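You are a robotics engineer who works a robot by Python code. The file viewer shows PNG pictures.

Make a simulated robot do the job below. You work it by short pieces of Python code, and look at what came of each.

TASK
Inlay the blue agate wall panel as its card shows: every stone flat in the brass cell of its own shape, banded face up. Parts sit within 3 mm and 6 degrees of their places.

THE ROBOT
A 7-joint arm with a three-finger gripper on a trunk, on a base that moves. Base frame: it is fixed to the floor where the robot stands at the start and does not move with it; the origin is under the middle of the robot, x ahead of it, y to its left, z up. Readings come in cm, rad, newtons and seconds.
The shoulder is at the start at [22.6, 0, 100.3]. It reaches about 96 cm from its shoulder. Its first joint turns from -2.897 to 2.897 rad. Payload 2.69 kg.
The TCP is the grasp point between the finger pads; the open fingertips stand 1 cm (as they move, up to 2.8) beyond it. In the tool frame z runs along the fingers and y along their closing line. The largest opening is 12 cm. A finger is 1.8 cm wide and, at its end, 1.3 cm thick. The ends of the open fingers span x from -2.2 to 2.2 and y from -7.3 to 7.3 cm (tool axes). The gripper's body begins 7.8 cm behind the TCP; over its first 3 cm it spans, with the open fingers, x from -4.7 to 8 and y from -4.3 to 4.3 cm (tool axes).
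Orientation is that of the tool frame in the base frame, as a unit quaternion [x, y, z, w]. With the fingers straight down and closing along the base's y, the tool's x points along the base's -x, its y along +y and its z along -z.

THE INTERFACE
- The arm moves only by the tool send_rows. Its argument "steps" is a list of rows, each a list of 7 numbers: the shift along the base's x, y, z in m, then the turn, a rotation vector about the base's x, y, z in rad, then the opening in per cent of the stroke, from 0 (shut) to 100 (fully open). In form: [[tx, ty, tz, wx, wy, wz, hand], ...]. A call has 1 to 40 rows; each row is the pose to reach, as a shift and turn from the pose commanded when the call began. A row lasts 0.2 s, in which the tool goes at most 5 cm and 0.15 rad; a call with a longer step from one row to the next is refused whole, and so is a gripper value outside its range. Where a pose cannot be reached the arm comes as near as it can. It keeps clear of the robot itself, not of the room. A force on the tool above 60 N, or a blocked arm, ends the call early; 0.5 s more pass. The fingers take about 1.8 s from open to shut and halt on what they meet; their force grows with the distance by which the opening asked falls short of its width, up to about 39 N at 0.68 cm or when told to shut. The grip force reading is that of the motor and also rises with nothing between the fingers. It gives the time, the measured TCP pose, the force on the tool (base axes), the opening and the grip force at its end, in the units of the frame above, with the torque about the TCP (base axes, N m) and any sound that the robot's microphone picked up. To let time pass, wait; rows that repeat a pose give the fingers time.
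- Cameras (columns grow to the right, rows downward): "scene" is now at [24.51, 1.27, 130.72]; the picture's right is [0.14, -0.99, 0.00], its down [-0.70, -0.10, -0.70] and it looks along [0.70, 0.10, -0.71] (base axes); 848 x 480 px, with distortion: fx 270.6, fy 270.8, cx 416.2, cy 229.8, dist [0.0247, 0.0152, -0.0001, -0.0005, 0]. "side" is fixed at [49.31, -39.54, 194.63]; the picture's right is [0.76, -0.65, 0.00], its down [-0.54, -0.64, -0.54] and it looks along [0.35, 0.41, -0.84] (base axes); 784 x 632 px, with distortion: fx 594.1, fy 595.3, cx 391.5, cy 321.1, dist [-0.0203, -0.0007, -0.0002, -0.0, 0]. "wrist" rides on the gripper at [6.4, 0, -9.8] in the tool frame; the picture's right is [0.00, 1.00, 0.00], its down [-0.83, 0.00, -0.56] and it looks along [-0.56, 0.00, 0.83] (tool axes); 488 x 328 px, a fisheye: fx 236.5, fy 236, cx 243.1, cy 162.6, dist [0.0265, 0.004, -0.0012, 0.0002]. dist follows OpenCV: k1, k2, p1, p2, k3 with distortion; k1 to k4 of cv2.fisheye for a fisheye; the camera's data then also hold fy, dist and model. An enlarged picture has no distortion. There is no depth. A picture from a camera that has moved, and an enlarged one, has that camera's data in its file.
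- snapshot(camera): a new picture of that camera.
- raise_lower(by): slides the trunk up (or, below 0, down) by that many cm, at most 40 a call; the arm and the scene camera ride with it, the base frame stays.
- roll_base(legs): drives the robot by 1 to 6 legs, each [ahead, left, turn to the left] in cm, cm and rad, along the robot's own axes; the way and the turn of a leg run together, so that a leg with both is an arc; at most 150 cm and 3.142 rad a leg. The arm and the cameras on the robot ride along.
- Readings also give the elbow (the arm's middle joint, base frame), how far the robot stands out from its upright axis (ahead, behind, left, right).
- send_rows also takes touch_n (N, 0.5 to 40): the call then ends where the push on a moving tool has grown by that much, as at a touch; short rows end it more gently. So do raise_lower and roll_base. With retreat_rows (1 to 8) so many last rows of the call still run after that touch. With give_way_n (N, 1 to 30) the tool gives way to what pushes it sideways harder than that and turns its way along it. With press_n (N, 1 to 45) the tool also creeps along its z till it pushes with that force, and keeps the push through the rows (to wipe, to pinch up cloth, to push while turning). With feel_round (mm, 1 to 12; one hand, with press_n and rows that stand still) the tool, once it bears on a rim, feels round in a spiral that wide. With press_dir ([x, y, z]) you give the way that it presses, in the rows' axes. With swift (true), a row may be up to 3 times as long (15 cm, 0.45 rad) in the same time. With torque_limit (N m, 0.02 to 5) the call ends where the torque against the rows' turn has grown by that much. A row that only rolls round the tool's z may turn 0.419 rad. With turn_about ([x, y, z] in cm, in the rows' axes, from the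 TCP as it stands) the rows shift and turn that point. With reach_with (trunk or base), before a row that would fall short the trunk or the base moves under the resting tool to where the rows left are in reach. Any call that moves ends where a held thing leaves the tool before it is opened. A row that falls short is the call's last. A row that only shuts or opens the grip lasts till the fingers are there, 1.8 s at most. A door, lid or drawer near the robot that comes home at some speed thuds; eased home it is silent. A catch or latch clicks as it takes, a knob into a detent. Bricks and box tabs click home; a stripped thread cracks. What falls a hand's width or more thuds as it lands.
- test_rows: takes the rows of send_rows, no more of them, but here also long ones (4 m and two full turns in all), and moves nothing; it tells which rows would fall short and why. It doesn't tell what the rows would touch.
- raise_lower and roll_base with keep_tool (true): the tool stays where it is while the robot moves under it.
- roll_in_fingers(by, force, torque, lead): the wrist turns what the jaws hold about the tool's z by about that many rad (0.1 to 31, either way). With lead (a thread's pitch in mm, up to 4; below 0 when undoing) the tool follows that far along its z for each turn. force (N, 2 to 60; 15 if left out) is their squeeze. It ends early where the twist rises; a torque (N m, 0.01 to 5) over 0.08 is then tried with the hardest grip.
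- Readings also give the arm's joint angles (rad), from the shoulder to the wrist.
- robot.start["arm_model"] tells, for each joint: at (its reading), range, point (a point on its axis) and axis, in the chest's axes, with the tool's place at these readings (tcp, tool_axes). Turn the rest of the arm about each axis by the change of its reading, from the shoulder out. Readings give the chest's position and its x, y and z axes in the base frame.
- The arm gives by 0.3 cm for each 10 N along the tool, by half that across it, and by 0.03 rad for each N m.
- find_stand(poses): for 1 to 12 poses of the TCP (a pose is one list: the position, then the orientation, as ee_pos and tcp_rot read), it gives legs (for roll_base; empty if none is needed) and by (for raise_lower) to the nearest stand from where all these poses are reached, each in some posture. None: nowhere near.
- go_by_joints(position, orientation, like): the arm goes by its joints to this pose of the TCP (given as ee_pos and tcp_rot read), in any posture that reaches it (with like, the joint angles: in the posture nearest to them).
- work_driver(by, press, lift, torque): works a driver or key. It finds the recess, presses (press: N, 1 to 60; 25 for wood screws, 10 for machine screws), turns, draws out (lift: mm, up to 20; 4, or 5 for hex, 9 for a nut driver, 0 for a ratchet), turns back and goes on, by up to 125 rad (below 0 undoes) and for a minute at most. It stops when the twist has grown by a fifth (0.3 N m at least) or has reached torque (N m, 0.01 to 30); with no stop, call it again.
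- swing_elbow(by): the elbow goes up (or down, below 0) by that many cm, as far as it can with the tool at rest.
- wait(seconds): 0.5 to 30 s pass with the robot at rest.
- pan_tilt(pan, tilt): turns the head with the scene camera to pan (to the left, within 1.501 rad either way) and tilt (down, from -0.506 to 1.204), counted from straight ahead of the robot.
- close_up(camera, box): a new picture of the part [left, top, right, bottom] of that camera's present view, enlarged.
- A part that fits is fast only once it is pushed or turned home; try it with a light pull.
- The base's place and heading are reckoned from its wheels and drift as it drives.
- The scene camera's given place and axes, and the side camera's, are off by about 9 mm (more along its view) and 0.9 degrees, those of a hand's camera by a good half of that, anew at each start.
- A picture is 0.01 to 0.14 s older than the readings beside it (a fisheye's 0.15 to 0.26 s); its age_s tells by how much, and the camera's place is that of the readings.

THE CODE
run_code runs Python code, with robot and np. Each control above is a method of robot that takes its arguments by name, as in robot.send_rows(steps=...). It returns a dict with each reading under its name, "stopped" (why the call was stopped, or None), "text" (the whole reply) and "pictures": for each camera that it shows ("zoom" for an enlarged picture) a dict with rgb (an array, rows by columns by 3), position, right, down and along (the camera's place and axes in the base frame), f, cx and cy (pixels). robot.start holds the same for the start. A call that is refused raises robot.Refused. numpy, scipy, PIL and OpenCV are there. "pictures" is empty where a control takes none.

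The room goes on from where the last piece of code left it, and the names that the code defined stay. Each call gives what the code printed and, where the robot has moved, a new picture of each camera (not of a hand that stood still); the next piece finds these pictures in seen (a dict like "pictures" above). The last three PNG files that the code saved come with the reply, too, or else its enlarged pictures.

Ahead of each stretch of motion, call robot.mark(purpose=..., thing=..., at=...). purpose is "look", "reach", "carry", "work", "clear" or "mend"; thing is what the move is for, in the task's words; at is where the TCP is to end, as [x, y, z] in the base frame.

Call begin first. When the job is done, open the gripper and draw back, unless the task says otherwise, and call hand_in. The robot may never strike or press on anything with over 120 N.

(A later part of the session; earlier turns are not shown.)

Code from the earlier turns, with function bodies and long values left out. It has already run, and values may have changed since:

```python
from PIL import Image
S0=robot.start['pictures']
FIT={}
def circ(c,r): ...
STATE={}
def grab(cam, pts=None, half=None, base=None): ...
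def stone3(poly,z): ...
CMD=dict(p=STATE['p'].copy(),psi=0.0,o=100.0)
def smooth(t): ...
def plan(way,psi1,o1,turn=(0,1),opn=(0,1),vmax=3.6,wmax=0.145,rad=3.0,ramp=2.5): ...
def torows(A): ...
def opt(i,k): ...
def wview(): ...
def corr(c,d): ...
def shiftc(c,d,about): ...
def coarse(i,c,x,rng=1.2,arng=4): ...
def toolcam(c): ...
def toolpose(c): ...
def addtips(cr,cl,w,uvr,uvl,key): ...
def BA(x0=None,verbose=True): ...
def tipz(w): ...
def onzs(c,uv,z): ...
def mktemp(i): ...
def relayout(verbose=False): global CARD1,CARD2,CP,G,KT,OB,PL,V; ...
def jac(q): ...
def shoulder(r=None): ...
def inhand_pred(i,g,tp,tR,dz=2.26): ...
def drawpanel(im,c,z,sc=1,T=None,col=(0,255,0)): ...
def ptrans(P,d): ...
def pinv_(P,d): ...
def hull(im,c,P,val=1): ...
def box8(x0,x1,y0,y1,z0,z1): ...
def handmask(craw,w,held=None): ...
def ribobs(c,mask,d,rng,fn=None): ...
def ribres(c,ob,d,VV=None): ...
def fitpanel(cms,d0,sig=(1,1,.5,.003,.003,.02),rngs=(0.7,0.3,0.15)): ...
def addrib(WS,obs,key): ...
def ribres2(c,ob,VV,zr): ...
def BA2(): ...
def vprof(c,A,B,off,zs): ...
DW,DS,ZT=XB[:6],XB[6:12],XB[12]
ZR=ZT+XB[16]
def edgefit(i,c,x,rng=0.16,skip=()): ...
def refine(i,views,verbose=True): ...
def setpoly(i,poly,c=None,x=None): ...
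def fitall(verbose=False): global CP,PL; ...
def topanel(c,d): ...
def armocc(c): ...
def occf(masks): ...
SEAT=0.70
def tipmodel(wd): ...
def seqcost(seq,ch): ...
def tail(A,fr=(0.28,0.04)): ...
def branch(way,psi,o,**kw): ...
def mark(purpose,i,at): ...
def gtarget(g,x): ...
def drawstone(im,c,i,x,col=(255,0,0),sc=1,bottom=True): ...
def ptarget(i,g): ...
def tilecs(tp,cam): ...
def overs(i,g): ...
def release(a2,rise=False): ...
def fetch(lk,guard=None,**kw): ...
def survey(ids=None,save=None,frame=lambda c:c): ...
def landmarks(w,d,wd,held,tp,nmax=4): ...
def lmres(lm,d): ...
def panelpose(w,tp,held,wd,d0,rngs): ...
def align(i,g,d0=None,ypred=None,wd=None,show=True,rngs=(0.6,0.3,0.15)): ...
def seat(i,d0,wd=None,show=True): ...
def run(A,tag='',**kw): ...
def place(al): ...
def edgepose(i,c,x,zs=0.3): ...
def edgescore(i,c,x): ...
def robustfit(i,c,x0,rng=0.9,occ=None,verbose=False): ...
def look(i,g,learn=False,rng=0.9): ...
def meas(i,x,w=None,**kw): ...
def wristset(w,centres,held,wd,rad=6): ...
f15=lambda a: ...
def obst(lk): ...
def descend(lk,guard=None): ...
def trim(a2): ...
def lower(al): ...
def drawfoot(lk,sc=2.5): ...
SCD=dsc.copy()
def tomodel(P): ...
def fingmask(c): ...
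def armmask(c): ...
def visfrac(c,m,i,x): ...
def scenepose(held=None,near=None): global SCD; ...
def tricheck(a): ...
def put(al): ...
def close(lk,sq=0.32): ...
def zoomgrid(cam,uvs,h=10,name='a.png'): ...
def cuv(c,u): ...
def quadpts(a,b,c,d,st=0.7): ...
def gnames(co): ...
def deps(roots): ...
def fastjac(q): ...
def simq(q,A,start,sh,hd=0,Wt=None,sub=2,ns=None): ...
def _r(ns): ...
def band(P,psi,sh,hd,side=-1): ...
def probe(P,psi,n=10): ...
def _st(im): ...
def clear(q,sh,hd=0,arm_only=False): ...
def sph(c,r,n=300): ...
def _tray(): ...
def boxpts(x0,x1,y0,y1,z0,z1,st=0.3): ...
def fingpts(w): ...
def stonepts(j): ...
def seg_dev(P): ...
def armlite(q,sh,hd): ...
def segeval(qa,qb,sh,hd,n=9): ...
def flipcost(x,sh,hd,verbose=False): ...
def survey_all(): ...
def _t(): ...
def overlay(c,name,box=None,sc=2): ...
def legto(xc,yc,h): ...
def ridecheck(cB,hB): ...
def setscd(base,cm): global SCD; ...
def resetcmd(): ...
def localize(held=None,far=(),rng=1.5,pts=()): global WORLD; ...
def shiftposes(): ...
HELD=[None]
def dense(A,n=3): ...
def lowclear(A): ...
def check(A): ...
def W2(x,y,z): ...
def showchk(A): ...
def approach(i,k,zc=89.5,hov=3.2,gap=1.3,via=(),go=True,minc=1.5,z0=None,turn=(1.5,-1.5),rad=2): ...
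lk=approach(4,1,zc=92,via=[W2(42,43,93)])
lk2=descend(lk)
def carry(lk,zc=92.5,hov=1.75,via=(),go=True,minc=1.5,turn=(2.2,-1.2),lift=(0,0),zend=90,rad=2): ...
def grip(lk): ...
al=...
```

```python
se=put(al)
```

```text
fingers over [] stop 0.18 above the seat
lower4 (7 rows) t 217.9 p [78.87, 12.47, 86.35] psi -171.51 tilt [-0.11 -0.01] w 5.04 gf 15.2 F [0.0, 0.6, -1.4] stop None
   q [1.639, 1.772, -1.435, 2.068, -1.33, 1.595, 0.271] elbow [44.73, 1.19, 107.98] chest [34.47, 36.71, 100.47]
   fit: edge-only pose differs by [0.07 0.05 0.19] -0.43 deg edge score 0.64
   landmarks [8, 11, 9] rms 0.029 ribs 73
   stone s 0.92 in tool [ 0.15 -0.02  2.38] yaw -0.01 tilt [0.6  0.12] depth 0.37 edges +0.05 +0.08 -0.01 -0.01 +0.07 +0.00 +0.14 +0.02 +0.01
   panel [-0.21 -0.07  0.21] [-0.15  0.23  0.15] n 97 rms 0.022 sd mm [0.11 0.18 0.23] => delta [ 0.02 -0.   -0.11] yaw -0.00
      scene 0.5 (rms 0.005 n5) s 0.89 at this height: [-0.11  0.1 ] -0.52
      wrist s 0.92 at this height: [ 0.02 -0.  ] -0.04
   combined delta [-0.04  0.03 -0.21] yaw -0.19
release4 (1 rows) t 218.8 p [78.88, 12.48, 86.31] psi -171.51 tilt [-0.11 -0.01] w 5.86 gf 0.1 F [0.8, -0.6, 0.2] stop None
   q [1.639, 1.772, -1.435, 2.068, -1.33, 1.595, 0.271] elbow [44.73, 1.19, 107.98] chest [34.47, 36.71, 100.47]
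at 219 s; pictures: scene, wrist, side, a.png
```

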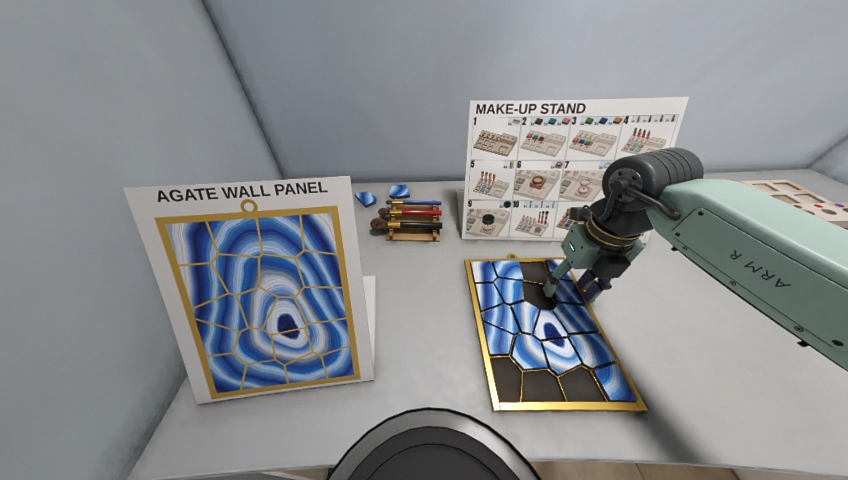

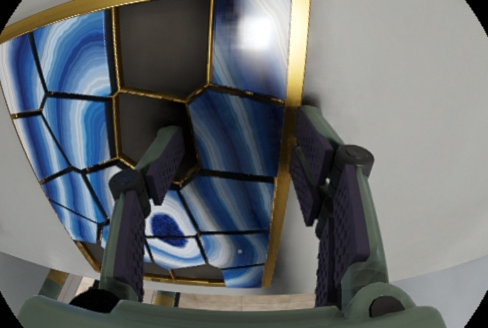

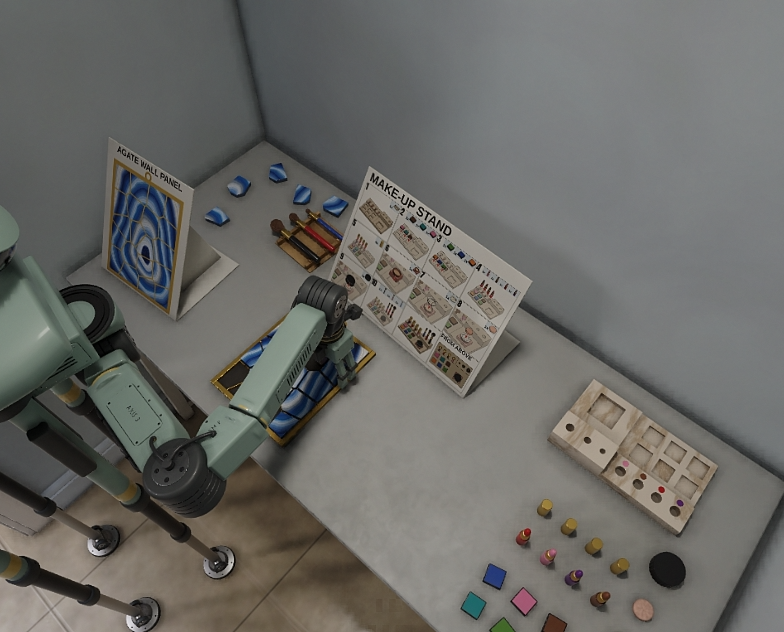

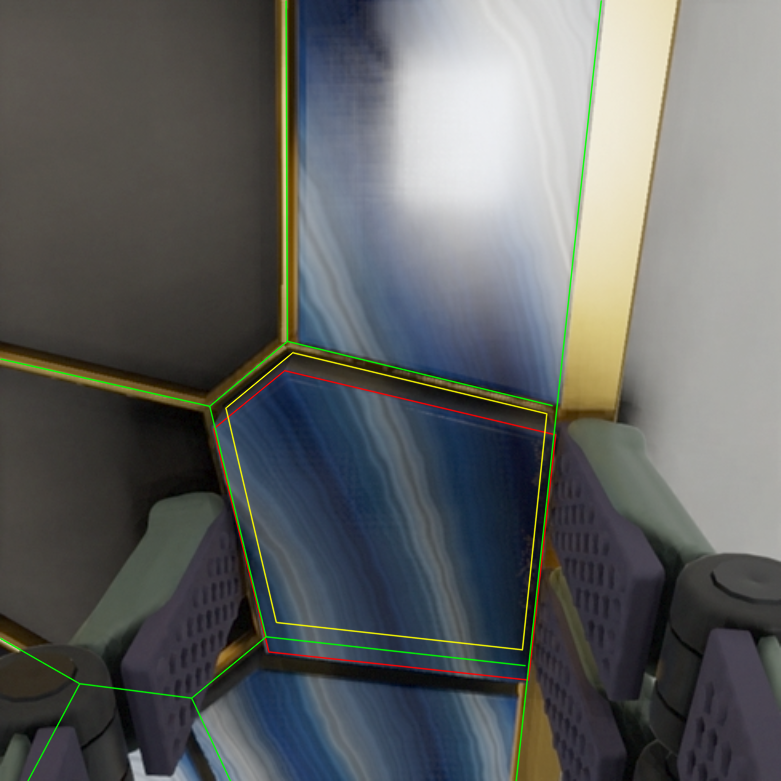

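```python
HELD[0]=None
for via in([W2(40,38,91.5),W2(43,52,91.5)],[W2(43,47,92)],[W2(42,40,92),W2(44,56,91)]):
    A=approach(5,1,zc=89.9,via=via,go=False,rad=3)
    print(np.round(STATE['chk'][0][:,0],1),np.round(STATE['chk'][1],1))
showchk(A)
```

```text
pred q [ 0.23  1.74 -1.41  1.79 -1.37  1.69 -1.7 ] min card 3.8 wall 9.5 tray 2.7 q1max 1.64 limits [1.23 0.34 1.15 0.47 1.5  0.27 1.24] | every row is in reach
NOT RUN 27
[11.7 11.6 10.2  9.   7.9  6.9  5.9  5.1  4.3  4.2  3.8  4.7  6.9  9.4  9.1  8.8  8.5  8.3  8.3  8.2  7.7  7.1  6.   4.8  4.3  4.2  4.1] [23.1 20.8 18.5 16.8 15.4 13.9 12.   9.3  6.9  5.   4.   3.7  3.5  3.5  3.6  2.9  2.7  2.7  3.4  3.6  3.6  4.3  6.2  9.1  9.5  9.6  9.6]
   pred q [ 0.23  1.74 -1.41  1.79 -1.37  1.69 -1.7 ] min card 4.1 wall 9.5 tray 2.9 q1max 1.64 limits [1.23 0.34 1.15 0.46 1.5  0.27 1.26] | every row is in reach
NOT RUN 27
[11.7 11.7 10.4  9.2  8.2  7.2  6.3  5.5  4.8  4.8  4.5  5.2  7.3  8.9  8.6  8.5  8.5  8.5  8.   7.4  6.8  6.3  5.7  4.7  4.3  4.2  4.1] [23.1 20.9 18.5 17.  15.6 14.2 12.1  9.4  7.   5.2  4.4  4.   3.7  3.6  3.6  3.1  3.   3.1  3.5  4.2  4.2  4.7  6.4  9.2  9.5  9.6  9.6]
   pred q [ 0.23  1.74 -1.41  1.79 -1.37  1.69 -1.7 ] min card 3.4 wall 9.5 tray 2.9 q1max 1.64 limits [1.23 0.34 1.15 0.48 1.5  0.28 1.22] | every row is in reach
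NOT RUN 27
[11.7 11.6 10.1  8.9  7.7  6.6  5.6  4.6  3.8  3.8  3.4  4.7  7.2  9.5 10.2  9.9  9.5  9.3  9.1  9.1  8.9  8.1  6.5  5.   4.4  4.2  4.1] [23.1 20.8 18.3 16.6 15.1 13.5 11.6  8.9  6.4  4.6  3.8  3.7  3.8  3.9  3.9  3.   2.9  3.   3.5  3.   3.1  4.1  6.3  9.1  9.5  9.6  9.6]
[[  25.8    9.3   87.8 -171.6   11.7   32.8   23.1    1.8   -1.4    0.3]
 [  27.1   11.8   89.5 -169.7   11.6   31.4   20.8    1.8   -1.4    0.3]
 [  28.7   14.7   89.9 -162.    10.1   29.8   18.3    1.8   -1.4    0.3]
 [  29.8   16.8   90.1 -153.6    8.9   28.7   16.6    1.8   -1.3    0.2]
 [  30.9   18.9   90.3 -145.2    7.7   27.9   15.1    1.8   -1.3    0.1]
 [  32.    21.    90.5 -136.8    6.6   27.3   13.5    1.8   -1.3    0. ]
 [  33.1   23.1   90.6 -128.5    5.6   26.8   11.6    1.8   -1.3   -0.1]
 [  34.2   25.2   90.8 -120.1    4.6   26.5    8.9    1.8   -1.3   -0.2]
 [  35.3   27.3   91.  -111.7    3.8   25.7    6.4    1.8   -1.3   -0.3]
 [  36.4   29.4   91.1 -103.3    3.8   24.6    4.6    1.8   -1.3   -0.4]
 [  37.5   31.5   91.3  -94.9    3.4   23.5    3.8    1.8   -1.3   -0.5]
 [  38.6   33.6   91.5  -86.5    4.7   22.4    3.7    1.8   -1.3   -0.6]
 [  39.7   35.7   91.6  -78.1    7.2   21.3    3.8    1.8   -1.3   -0.7]
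 [  40.8   37.7   91.8  -69.7    9.5   20.2    3.9    1.8   -1.3   -0.8]
 [  41.6   40.    91.9  -61.3   10.2   19.5    3.9    1.8   -1.3   -0.9]
 [  42.2   42.3   91.8  -52.9    9.9   19.     3.     1.8   -1.3   -1. ]
 [  42.6   44.6   91.7  -44.5    9.5   18.6    2.9    1.8   -1.4   -1.2]
 [  42.9   47.    91.6  -36.1    9.3   18.4    3.     1.8   -1.4   -1.3]
 [  43.2   49.3   91.4  -27.7    9.1   18.1    3.5    1.8   -1.4   -1.4]
 [  43.5   51.6   91.3  -19.3    9.1   17.9    3.     1.8   -1.4   -1.5]
 [  43.7   54.    91.1  -10.9    8.9   16.9    3.1    1.8   -1.4   -1.6]
 [  43.    56.3   90.9   -2.5    8.1   14.8    4.1    1.8   -1.4   -1.7]
 [  41.    58.8   90.5    5.1    6.5   12.4    6.3    1.8   -1.4   -1.8]
 [  38.4   61.2   89.9    7.     5.    10.1    9.1    1.8   -1.4   -1.7]
 [  38.    61.7   89.     7.     4.4    9.7    9.5    1.7   -1.4   -1.7]
 [  37.8   61.8   88.7    7.     4.2    9.5    9.6    1.7   -1.4   -1.7]
 [  37.8   61.8   88.7    7.     4.1    9.5    9.6    1.7   -1.4   -1.7]]
at 219 s; pictures: scene, wrist, side
```

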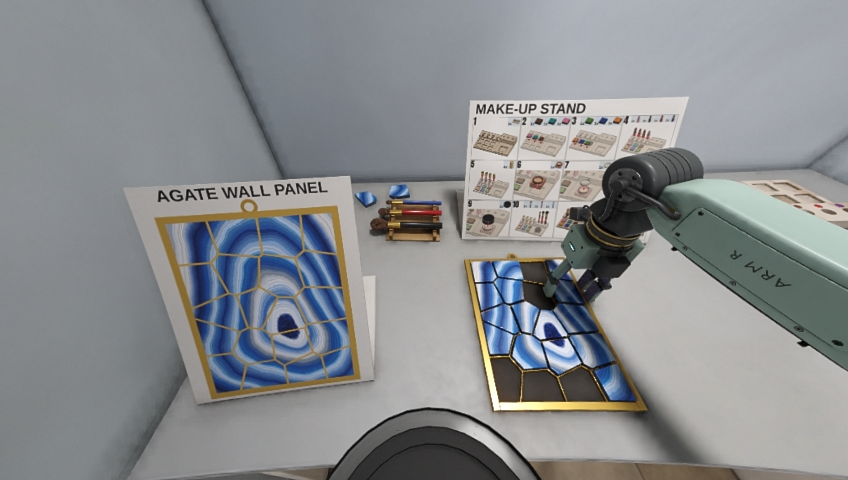

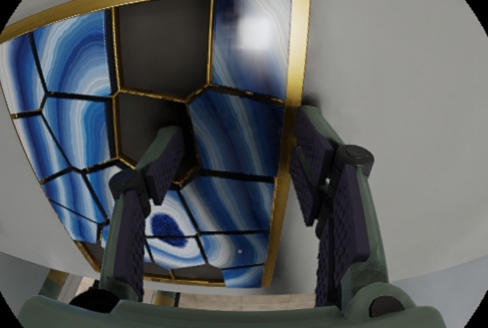

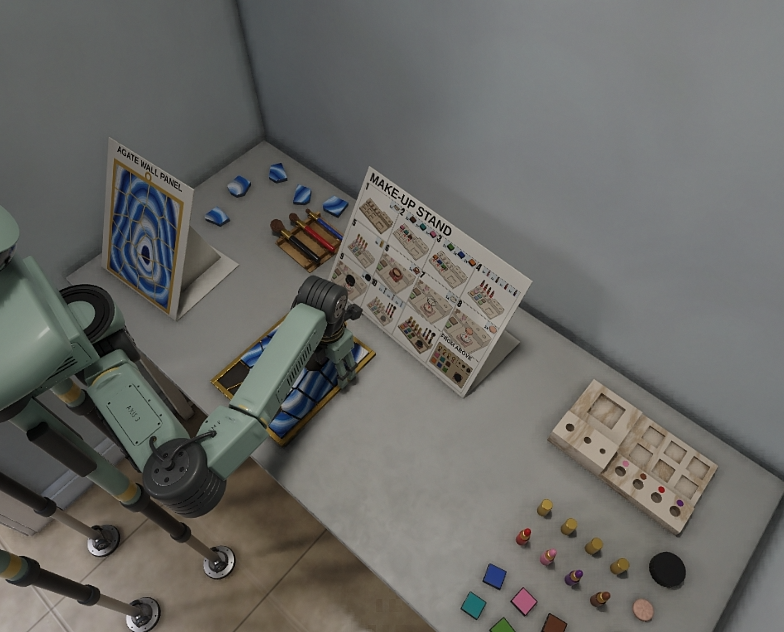

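```python
lk=approach(5,1,zc=89.9,via=[W2(36,35,92),W2(42.5,48,92)],rad=3,minc=3)
if isinstance(lk,dict): drawfoot(lk);survey()
```

```text
pred q [ 0.23  1.74 -1.41  1.79 -1.37  1.69 -1.7 ] min card 4.1 wall 9.5 tray 3.1 q1max 1.64 limits [1.23 0.34 1.15 0.45 1.5  0.27 1.26] | every row is in reach
approach5 (27 rows) t 224.6 p [83.19, 66.31, 88.63] psi 6.88 tilt [0. 0.] w 6.6 gf 0.0 F [0.0, -0.1, -0.3] stop None
   q [0.237, 1.754, -1.414, 1.803, -1.356, 1.677, -1.698] elbow [79.29, 30.47, 107.41] chest [34.47, 36.71, 100.52]
   real clearance [3.9 9.7]
   fit: edge-only pose differs by [-0.   -0.01  0.02] -0.06 deg edge score 0.90
   look 5 s 0.89 moved [-0.15  0.11  0.09] -0.18 delta [ 0.03  0.32 -3.27] in tool [-0.06  0.31  3.27] yaw 0.02
   survey 19:(-0.05 -0.06 +0.5 s0.99) 10:(+0.06 +0.06 -0.3 s0.99) 8:(-0.02 +0.10 +0.1 s1.00) 13:(-0.03 -0.02 +0.0 s0.99) 9:(+0.08 +0.06 +0.3 s0.99) 6:(-0.06 -0.04 -0.1 s0.99) 16:(-0.00 -0.01 -0.4 s0.98) 18:(-0.04 +0.06 +0.1 s0.98) 15:(+0.01 -0.02 +0.4 s0.99) 17:(+0.10 -0.03 +0.4 s0.99) 11:(+0.04 -0.00 -0.9 s0.97) 7:(+0.03 +0.02 +0.5 s0.97) 12:(-0.08 +0.06 +0.2 s0.97) 14:(-0.01 -0.04 -0.3 s0.99) 4:(+0.09 -0.03 +0.3 s0.99)
at 225 s; pictures: scene, wrist, side, l.png, b.png
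```

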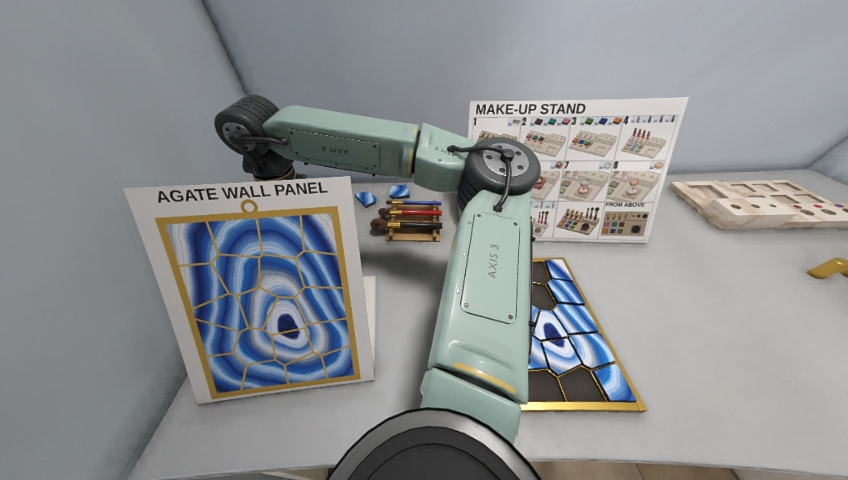

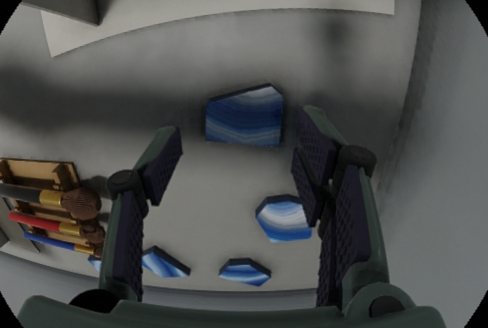

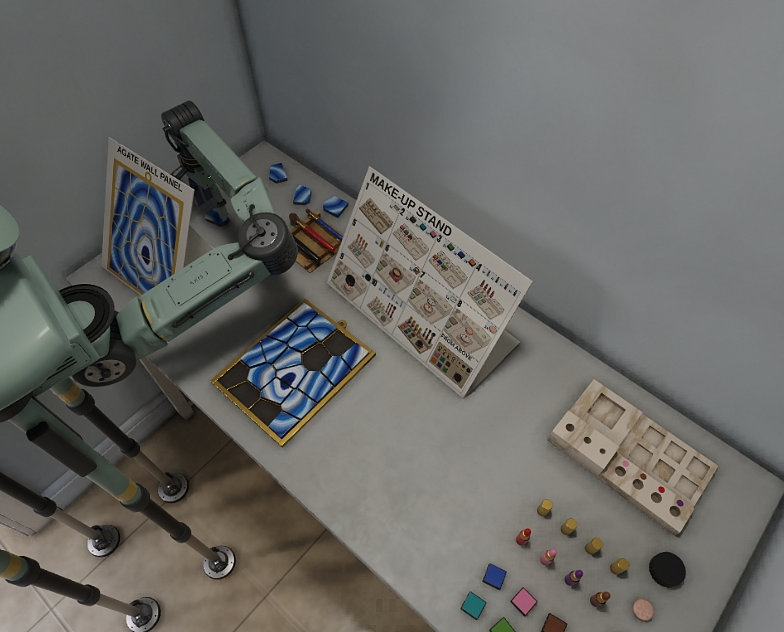

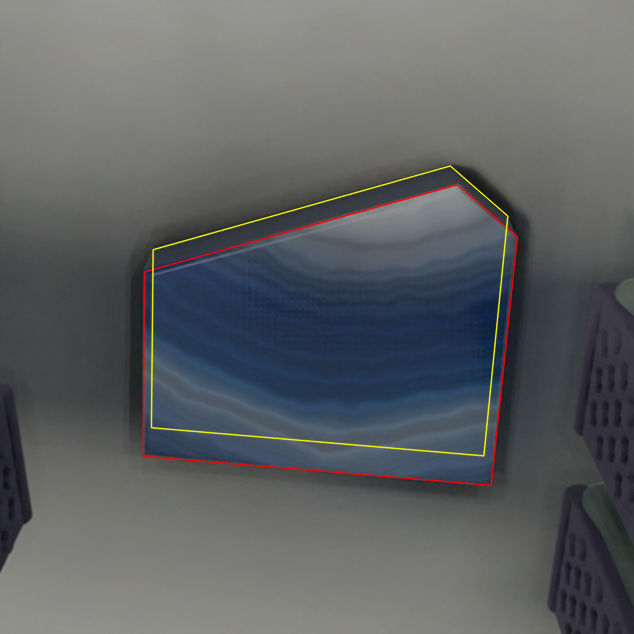

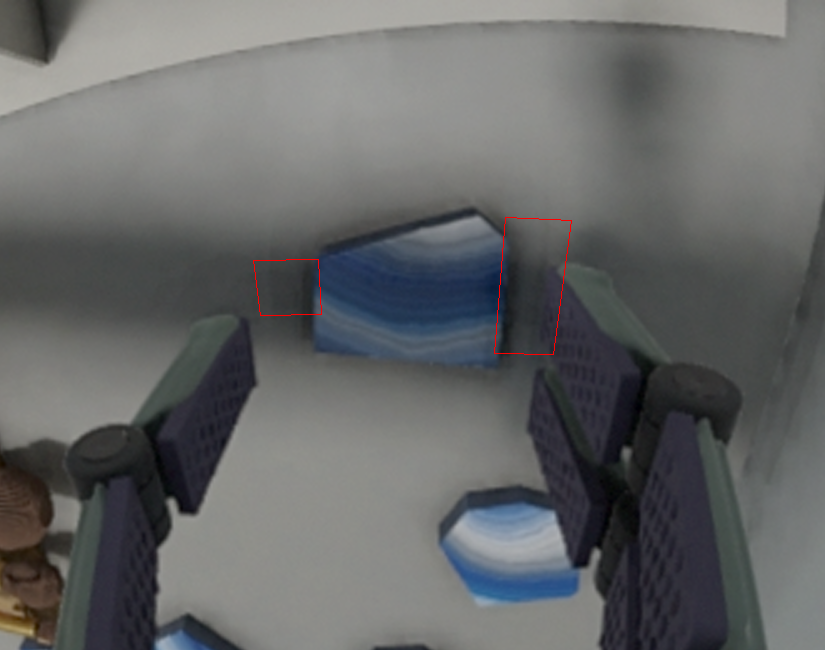

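```python
lk2=descend(lk);print(np.round(clear(np.array(STATE['r']['joint angles']),*shoulder()),1))
A=carry(lk2,zc=91,via=[W2(42.5,49,93),W2(35,35,92.5)],go=False,rad=3);showchk(A)
```

```text
down5 (5 rows) t 225.7 p [83.24, 66.6, 85.5] psi 6.88 tilt [-0.11 -0.01] w 6.6 gf 0.0 F [-0.4, 0.2, -0.5] stop None
   q [0.234, 1.716, -1.466, 1.819, -1.405, 1.635, -1.691] elbow [79.81, 30.91, 106.41] chest [34.47, 36.71, 100.52]
   fit: edge-only pose differs by [-0.02 -0.    0.03] -0.17 deg edge score 0.89
   look 5 s 0.82 moved [ 0.1  -0.1  -0.03] 0.16 delta [-0.01  0.03 -0.13] in tool [0.01 0.03 0.13] yaw 0.01
[3.  9.5]
   pred q [ 2.13  1.75 -1.24  2.47 -1.2   1.62  0.12] min card 3.3 wall 9.2 tray 3.1 q1max 2.13 limits [0.73 0.3  1.1  0.09 1.46 0.29 1.29] | every row is in reach
NOT RUN 28
[[  37.8   62.2   85.6    7.     3.3    9.2    9.     1.7   -1.5   -1.7]
 [  37.8   62.2   87.2    7.     3.8    9.2    9.3    1.7   -1.4   -1.7]
 [  38.2   61.1   90.3    6.2    4.8   10.3    9.3    1.8   -1.4   -1.7]
 [  39.3   58.    91.6    0.7    5.3   13.2    7.2    1.8   -1.4   -1.7]
 [  40.3   55.3   92.    -7.6    5.8   15.7    5.3    1.8   -1.4   -1.6]
 [  41.2   52.8   92.4  -16.     6.5   18.2    4.     1.8   -1.4   -1.5]
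 [  41.8   50.2   92.8  -24.4    7.1   19.6    3.4    1.8   -1.4   -1.4]
 [  41.3   47.6   92.9  -32.7    7.1   20.     3.1    1.8   -1.4   -1.3]
 [  40.4   45.1   92.9  -41.1    6.8   20.9    3.3    1.8   -1.3   -1.2]
 [  39.1   42.7   92.8  -49.5    6.4   22.     4.3    1.8   -1.3   -1.1]
 [  37.9   40.4   92.7  -57.8    6.1   23.3    4.8    1.8   -1.3   -0.9]
 [  36.6   38.    92.6  -66.2    6.    24.5    5.4    1.8   -1.3   -0.8]
 [  35.2   35.8   92.5  -74.6    6.3   25.9    6.     1.9   -1.3   -0.7]
 [  33.4   33.8   92.3  -82.9    6.7   27.6    6.7    1.9   -1.3   -0.6]
 [  31.5   32.    92.1  -91.3    7.5   29.5    7.5    1.9   -1.3   -0.5]
 [  29.4   30.2   91.9  -99.7    8.7   31.5    8.9    1.9   -1.3   -0.4]
 [  27.4   28.5   91.7 -108.    10.2   33.5   11.     1.9   -1.2   -0.3]
 [  25.4   26.8   91.5 -116.4   12.    35.5   13.5    1.9   -1.2   -0.2]
 [  23.4   25.    91.3 -124.8   14.1   36.8   16.4    1.9   -1.2   -0.1]
 [  21.3   23.3   91.1 -133.1   16.2   38.2   19.2    1.9   -1.2   -0. ]
 [  19.3   21.6   90.9 -141.5   18.3   39.7   22.     1.9   -1.2    0.1]
 [  17.3   19.9   90.7 -149.9   20.3   41.3   24.8    1.9   -1.2    0.1]
 [  15.2   18.1   90.5 -158.2   22.    43.3   27.8    1.8   -1.2    0.2]
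 [  12.6   15.8   90.3 -165.1   24.3   44.    30.7    1.8   -1.2    0.2]
 [  10.    13.6   89.5 -166.9   26.4   43.2   33.6    1.8   -1.2    0.1]
 [   9.9   13.5   88.3 -166.9   25.9   43.2   33.6    1.8   -1.2    0.1]
 [   9.8   13.4   87.9 -166.9   25.8   43.2   33.6    1.8   -1.2    0.1]
 [   9.8   13.4   87.8 -166.9   25.7   43.2   33.6    1.8   -1.2    0.1]]
at 226 s; pictures: scene, wrist, side, l.png
```

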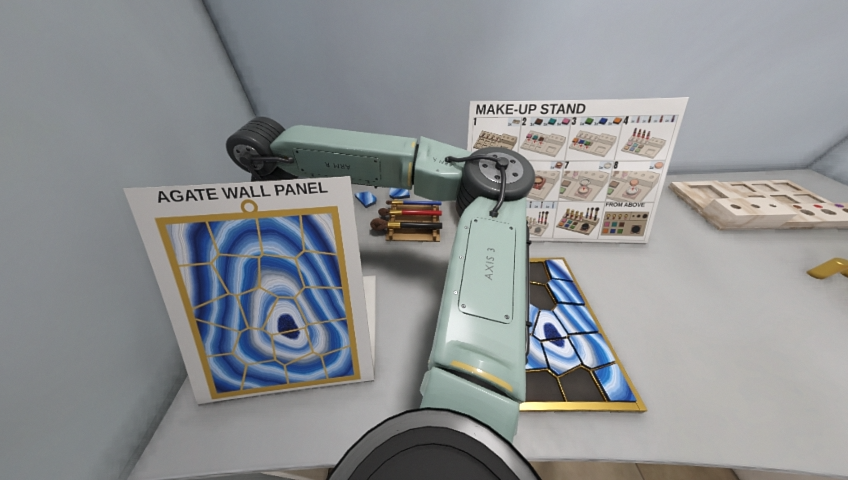

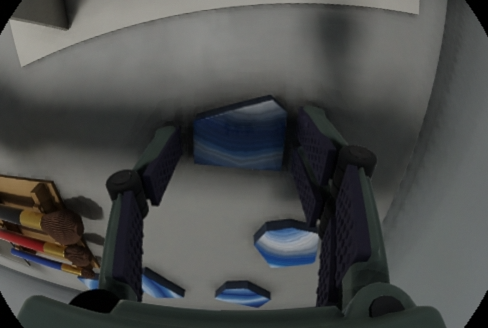

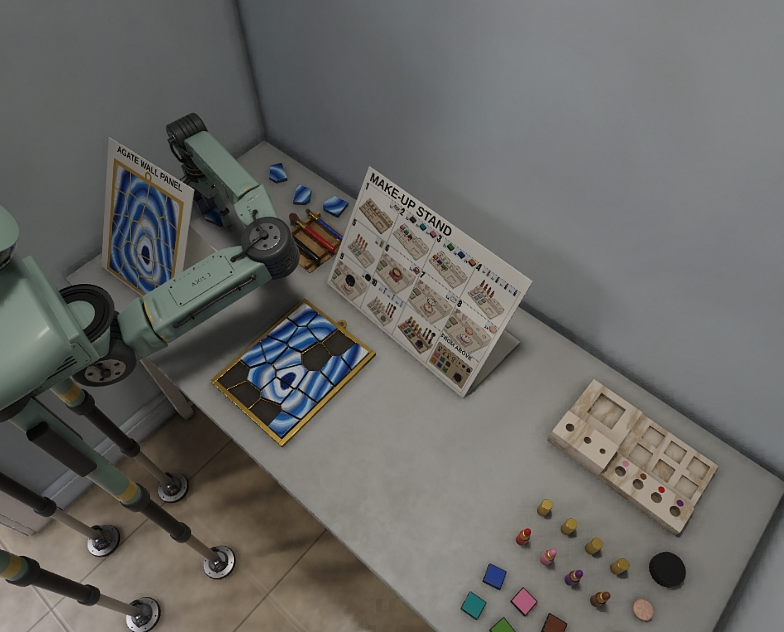

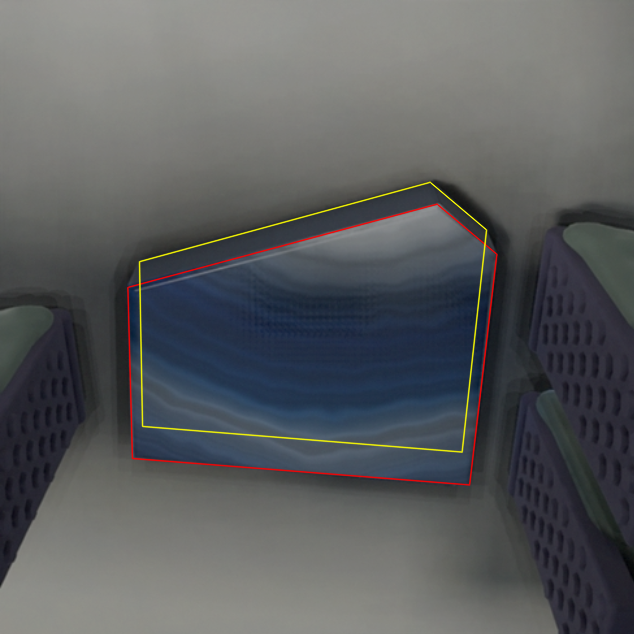

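```python
for dxy in([0,0],[-.4,.4],[-.4,-.4],[.4,.4]):
    B_=np.vstack([A,A[-1]+[*dxy,-0.9,0,0],A[-1]+[*dxy,-1.8,0,0]]);t_=robot.test_rows(steps=[[float(x) for x in a] for a in torows(B_)])['text'];print(dxy,t_[:120])
    if dxy==[0,0]: assert t_.startswith('every')
grip(lk2)
al=carry(lk2,zc=91,via=[W2(42.5,49,93),W2(35,35,92.5)],rad=3)
if isinstance(al,dict): al=tricheck(al)
```

```text
[0, 0] every row is in reach
[-0.4, 0.4] every row is in reach
[-0.4, -0.4] every row is in reach
[0.4, 0.4] every row is in reach
close5 (w 5.35) (1 rows) t 226.8 p [83.24, 66.61, 85.5] psi 6.88 tilt [-0.01  0.11] w 5.33 gf 15.4 F [-0.4, 1.2, -0.1] stop None
   q [0.234, 1.716, -1.464, 1.819, -1.405, 1.635, -1.691] elbow [79.81, 30.91, 106.41] chest [34.47, 36.71, 100.52]
   pred q [ 2.13  1.75 -1.24  2.47 -1.2   1.62  0.12] min card 3.3 wall 9.2 tray 3.1 q1max 2.13 limits [0.73 0.3  1.1  0.09 1.46 0.29 1.29] | every row is in reach
carry5 (28 rows) t 233.0 p [62.33, 14.45, 87.75] psi -166.90 tilt [-0.23 -0.03] w 5.33 gf 15.1 F [-0.5, -0.3, -0.1] stop None
   q [2.082, 1.599, -1.201, 2.468, -1.257, 1.778, 0.168] elbow [28.98, 3.98, 102.82] chest [34.52, 36.82, 100.73]
   fit: edge-only pose differs by [ 0.02 -0.02  0.03] 0.18 deg edge score 0.83
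   landmarks [15, 13, 19, 10] rms 0.013 ribs 35
   stone s 0.78 in tool [ 0.03 -0.03  2.38] yaw -0.06 tilt [-0.16  2.16] depth 0.34 edges +0.00 +0.01 +0.03 -0.02 +0.03 +0.01 -0.01 -0.04 -0.04
   panel [-0.33  0.04  0.07] [ 0.08 -0.42 -0.09] n 67 rms 0.015 sd mm [0.05 0.09 0.32] => delta [ 0.13  0.29 -1.96] yaw 0.13
      wrist s 0.77 at this height: [0.14 0.28] 0.21
at 233 s; pictures: scene, wrist, side, a.png
```

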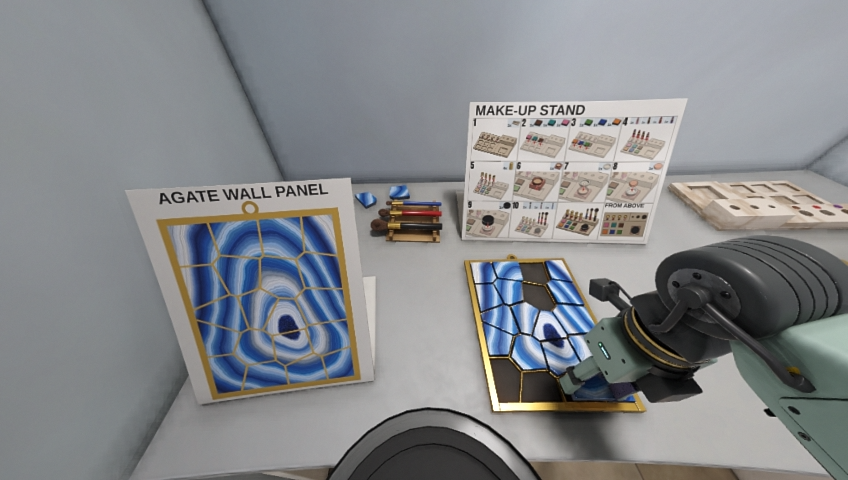

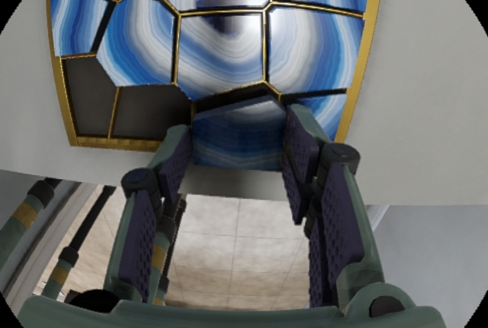

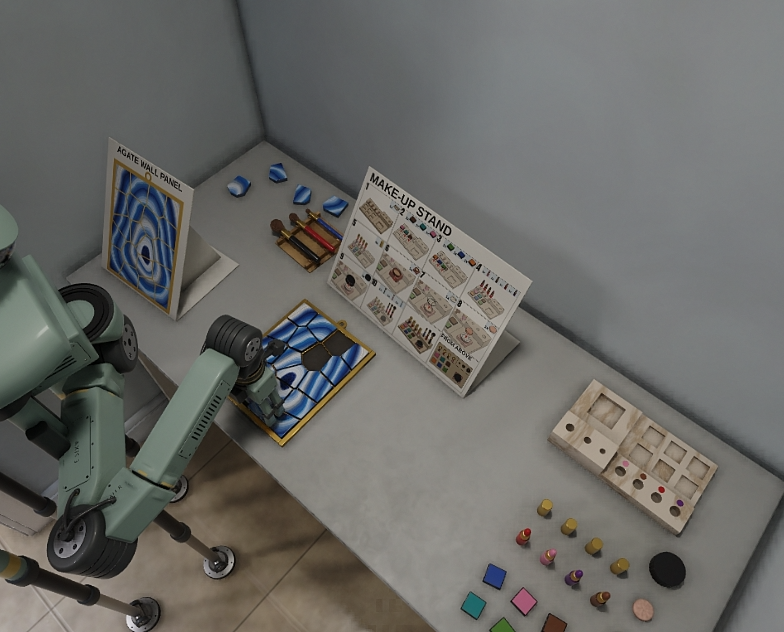

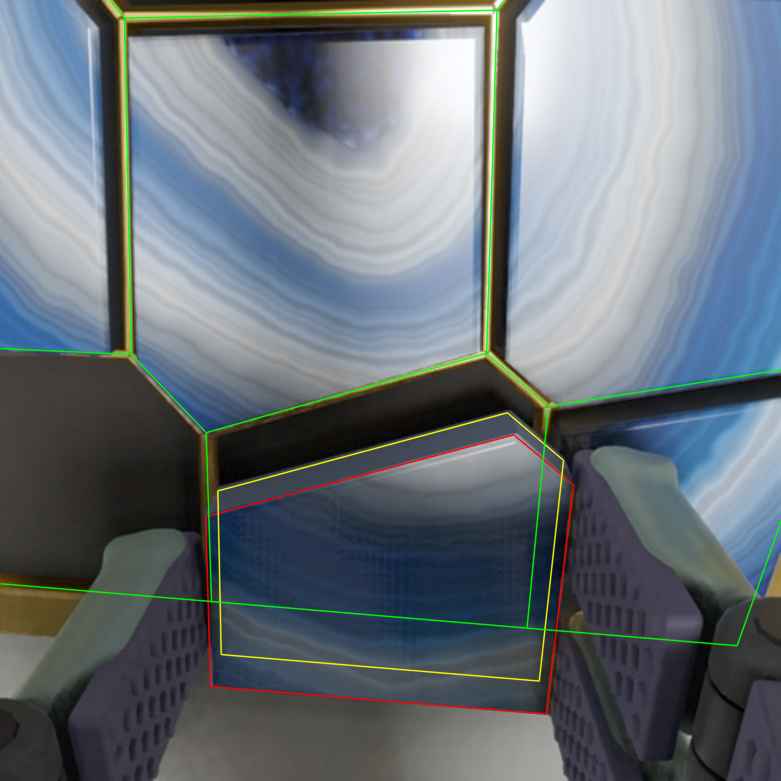

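```python
def crossview(a,name='b.png'):
    i=a['i'];x0=np.r_[FIT[i][:2]-a['dl'][:2],ZR+SEAT-a['dl'][2],FIT[i][2]-a['da']];sp=scenepose((i,x0),x0[:2]);ims=[];cs=[]
    for c in(topanel(grab('scene',ptrans(stone3(x0[:2]+circ(0,4.5),x0[2]),SCD),base=sp[0]),SCD),corr(grab('side',stone3(x0[:2]+circ(0,4.5),x0[2]),base=corr(S0['side'],DS)),DS)):
        im=(255*(c['rgb']/255.)**0.7).astype(np.uint8).copy();drawstone(im,c,i,x0,sc=1);ims.append(im);cs.append(c)
    Image.fromarray(ims[0]).save('b.png');Image.fromarray(ims[1]).save('c.png');return x0,cs
x5,cs5=crossview(al)
```

```text
at 233 s; pictures: b.png, c.png
```

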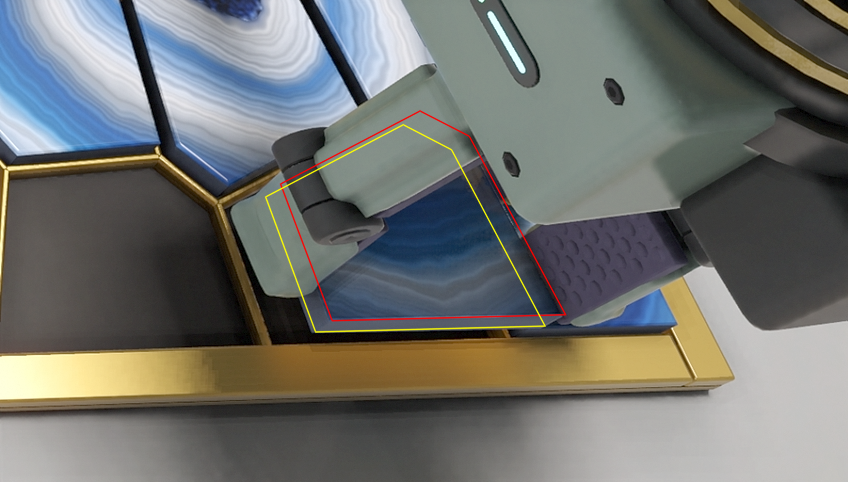

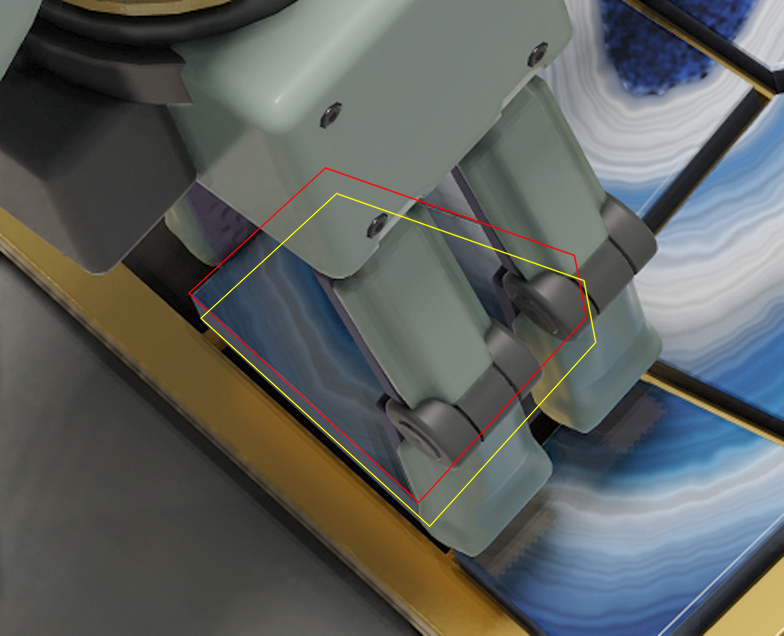

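```python
se=put(al)
```

```text
fingers over [13, 18] stop 0.46 above the seat
lower5 (7 rows) t 234.7 p [62.62, 14.72, 86.59] psi -166.90 tilt [-0.11 -0.01] w 5.33 gf 14.8 F [0.1, -0.5, 0.8] stop stopped in row 6: the force on the tool changed by as much as was asked; the commanded pose now lies on the row's line, as far along as the tool got
   q [2.08, 1.585, -1.239, 2.485, -1.293, 1.763, 0.178] elbow [29.01, 4.01, 102.47] chest [34.52, 36.82, 100.73]
   fit: edge-only pose differs by [ 0.02 -0.    0.04] 0.22 deg edge score 0.87
   landmarks [15, 13, 19, 10] rms 0.014 ribs 48
   stone s 0.79 in tool [ 0.03 -0.03  2.38] yaw -0.11 tilt [-0.32  2.  ] depth 0.34 edges +0.01 +0.01 +0.03 -0.01 +0.15 +0.01 +0.16 -0.05 +0.00
   panel [-0.26  0.02  0.18] [ 0.11 -0.4  -0.01] n 80 rms 0.015 sd mm [0.05 0.08 0.22] => delta [-0.03  0.01 -0.53] yaw 0.15
      wrist s 0.79 at this height: [-0.03  0.01] 0.16
release5 (5 rows) t 236.1 p [62.59, 14.7, 88.07] psi -166.90 tilt [-0.11 -0.01] w 6.09 gf 0.1 F [0.0, -0.4, 0.2] stop None
   q [2.084, 1.632, -1.199, 2.47, -1.237, 1.752, 0.171] elbow [28.83, 3.91, 104.26] chest [34.52, 36.72, 100.64]
   fit: edge-only pose differs by [0.04 0.01 0.07] -0.29 deg edge score 0.95
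   landmarks [15, 13, 19, 10] rms 0.012 ribs 35
   seat 5: s 0.86 offset [-0.06 -0.03  0.06] yaw 0.66 tilt [-0.13  0.15] n 67 0.013 panel [-0.36 -0.04  0.39] -0.08
at 236 s; pictures: scene, wrist, side, a.png, b.png
```

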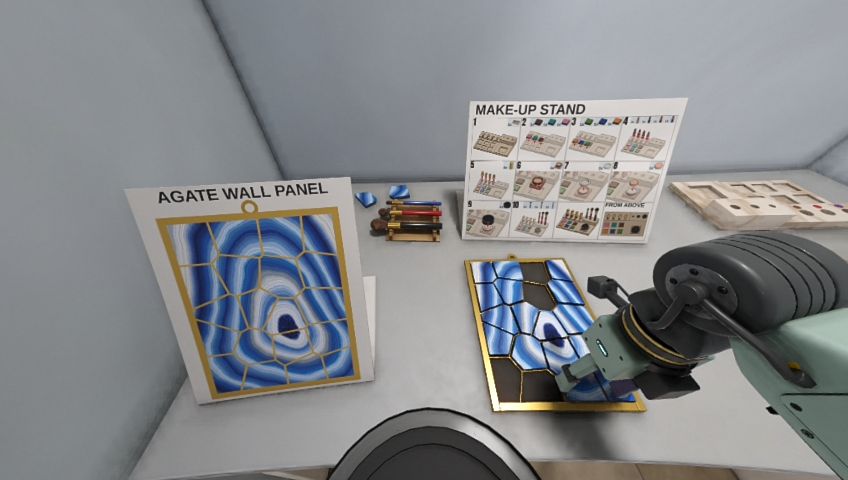

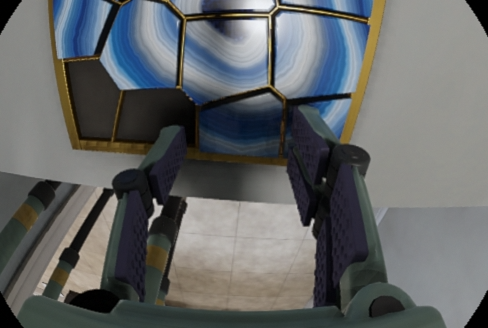

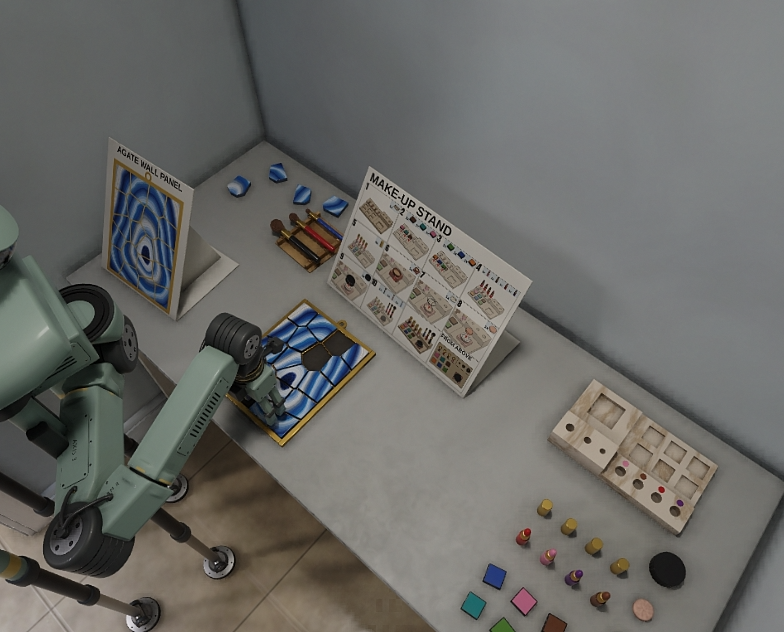

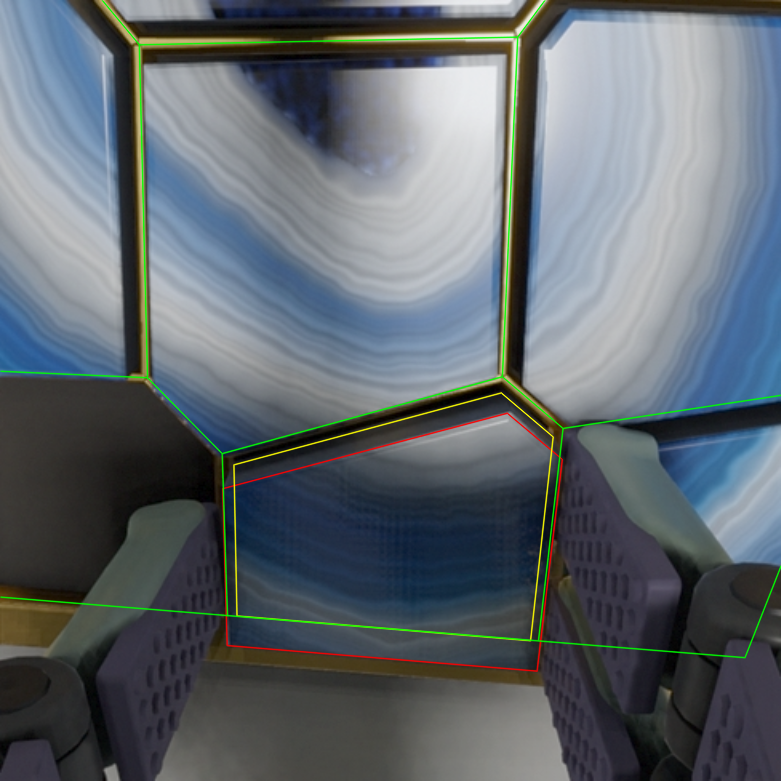

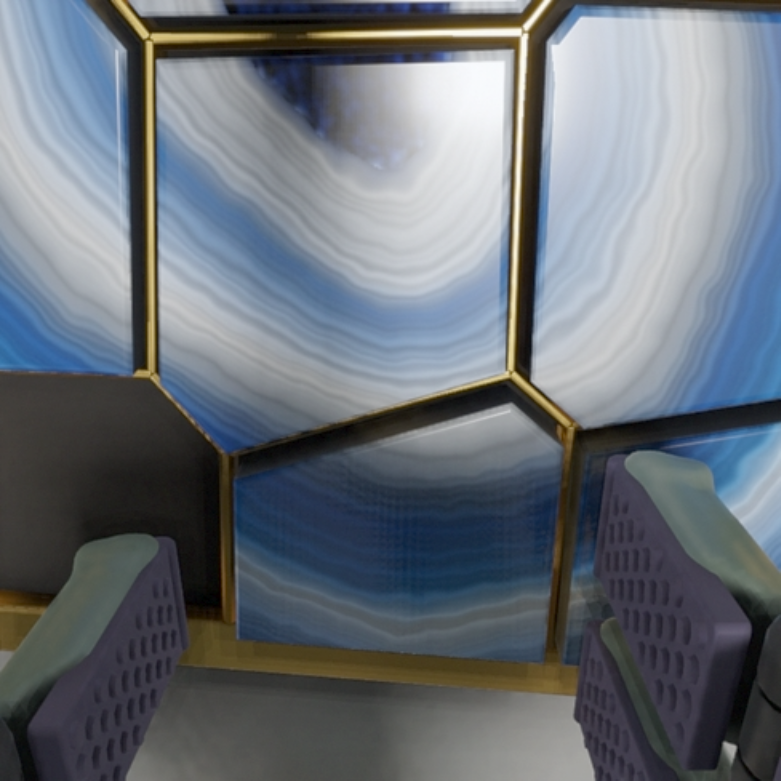

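```python
lk=approach(1,4,zc=90.5,via=[W2(36,35,92),W2(44,48,92)],rad=3,minc=2.5)
if isinstance(lk,dict): drawfoot(lk);survey()
else: showchk(lk)
```

```text
pred q [ 0.01  1.8  -1.56  1.31 -1.35  1.64 -0.51] min card 5.9 wall 1.9 tray 3.6 q1max 2.08 limits [0.79 0.28 1.01 0.09 1.51 0.28 2.48] | every row is in reach
approach1 (23 rows) t 240.9 p [93.04, 71.95, 88.63] psi -76.93 tilt [-0.12 -0.34] w 6.99 gf 0.0 F [-0.2, -0.4, 0.4] stop None
   q [0.012, 1.82, -1.581, 1.318, -1.326, 1.627, -0.517] elbow [79.54, 38.68, 109.35] chest [34.43, 36.85, 100.47]
   real clearance [5.7 1.9]
   fit: edge-only pose differs by [-0.01 -0.01 -0.02] 0.22 deg edge score 0.94
   look 1 s 0.74 moved [-0.1   0.19 -0.05] 0.00 delta [ 0.06  0.39 -3.33] in tool [0.38 0.15 3.33] yaw -0.16
   survey 19:(-0.05 -0.06 +0.5 s0.99) 10:(+0.06 +0.06 -0.3 s0.99) 8:(-0.02 +0.11 +0.1 s1.00) 13:(-0.03 -0.02 +0.0 s0.99) 9:(+0.08 +0.06 +0.3 s0.99) 6:(-0.06 -0.04 -0.1 s0.99) 16:(-0.00 -0.01 -0.4 s0.98) 18:(-0.04 +0.06 +0.1 s0.98) 15:(+0.01 -0.02 +0.4 s1.00) 17:(+0.10 -0.03 +0.4 s0.99) 11:(+0.04 -0.00 -0.9 s0.97) 7:(+0.03 +0.02 +0.5 s0.99) 12:(-0.08 +0.05 +0.2 s0.97) 14:(-0.01 -0.04 -0.3 s0.99) 4:(+0.10 -0.02 +0.3 s0.99) 5:(-0.08 -0.04 +0.7 s0.99)
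at 241 s; pictures: scene, wrist, side, l.png, b.png
```

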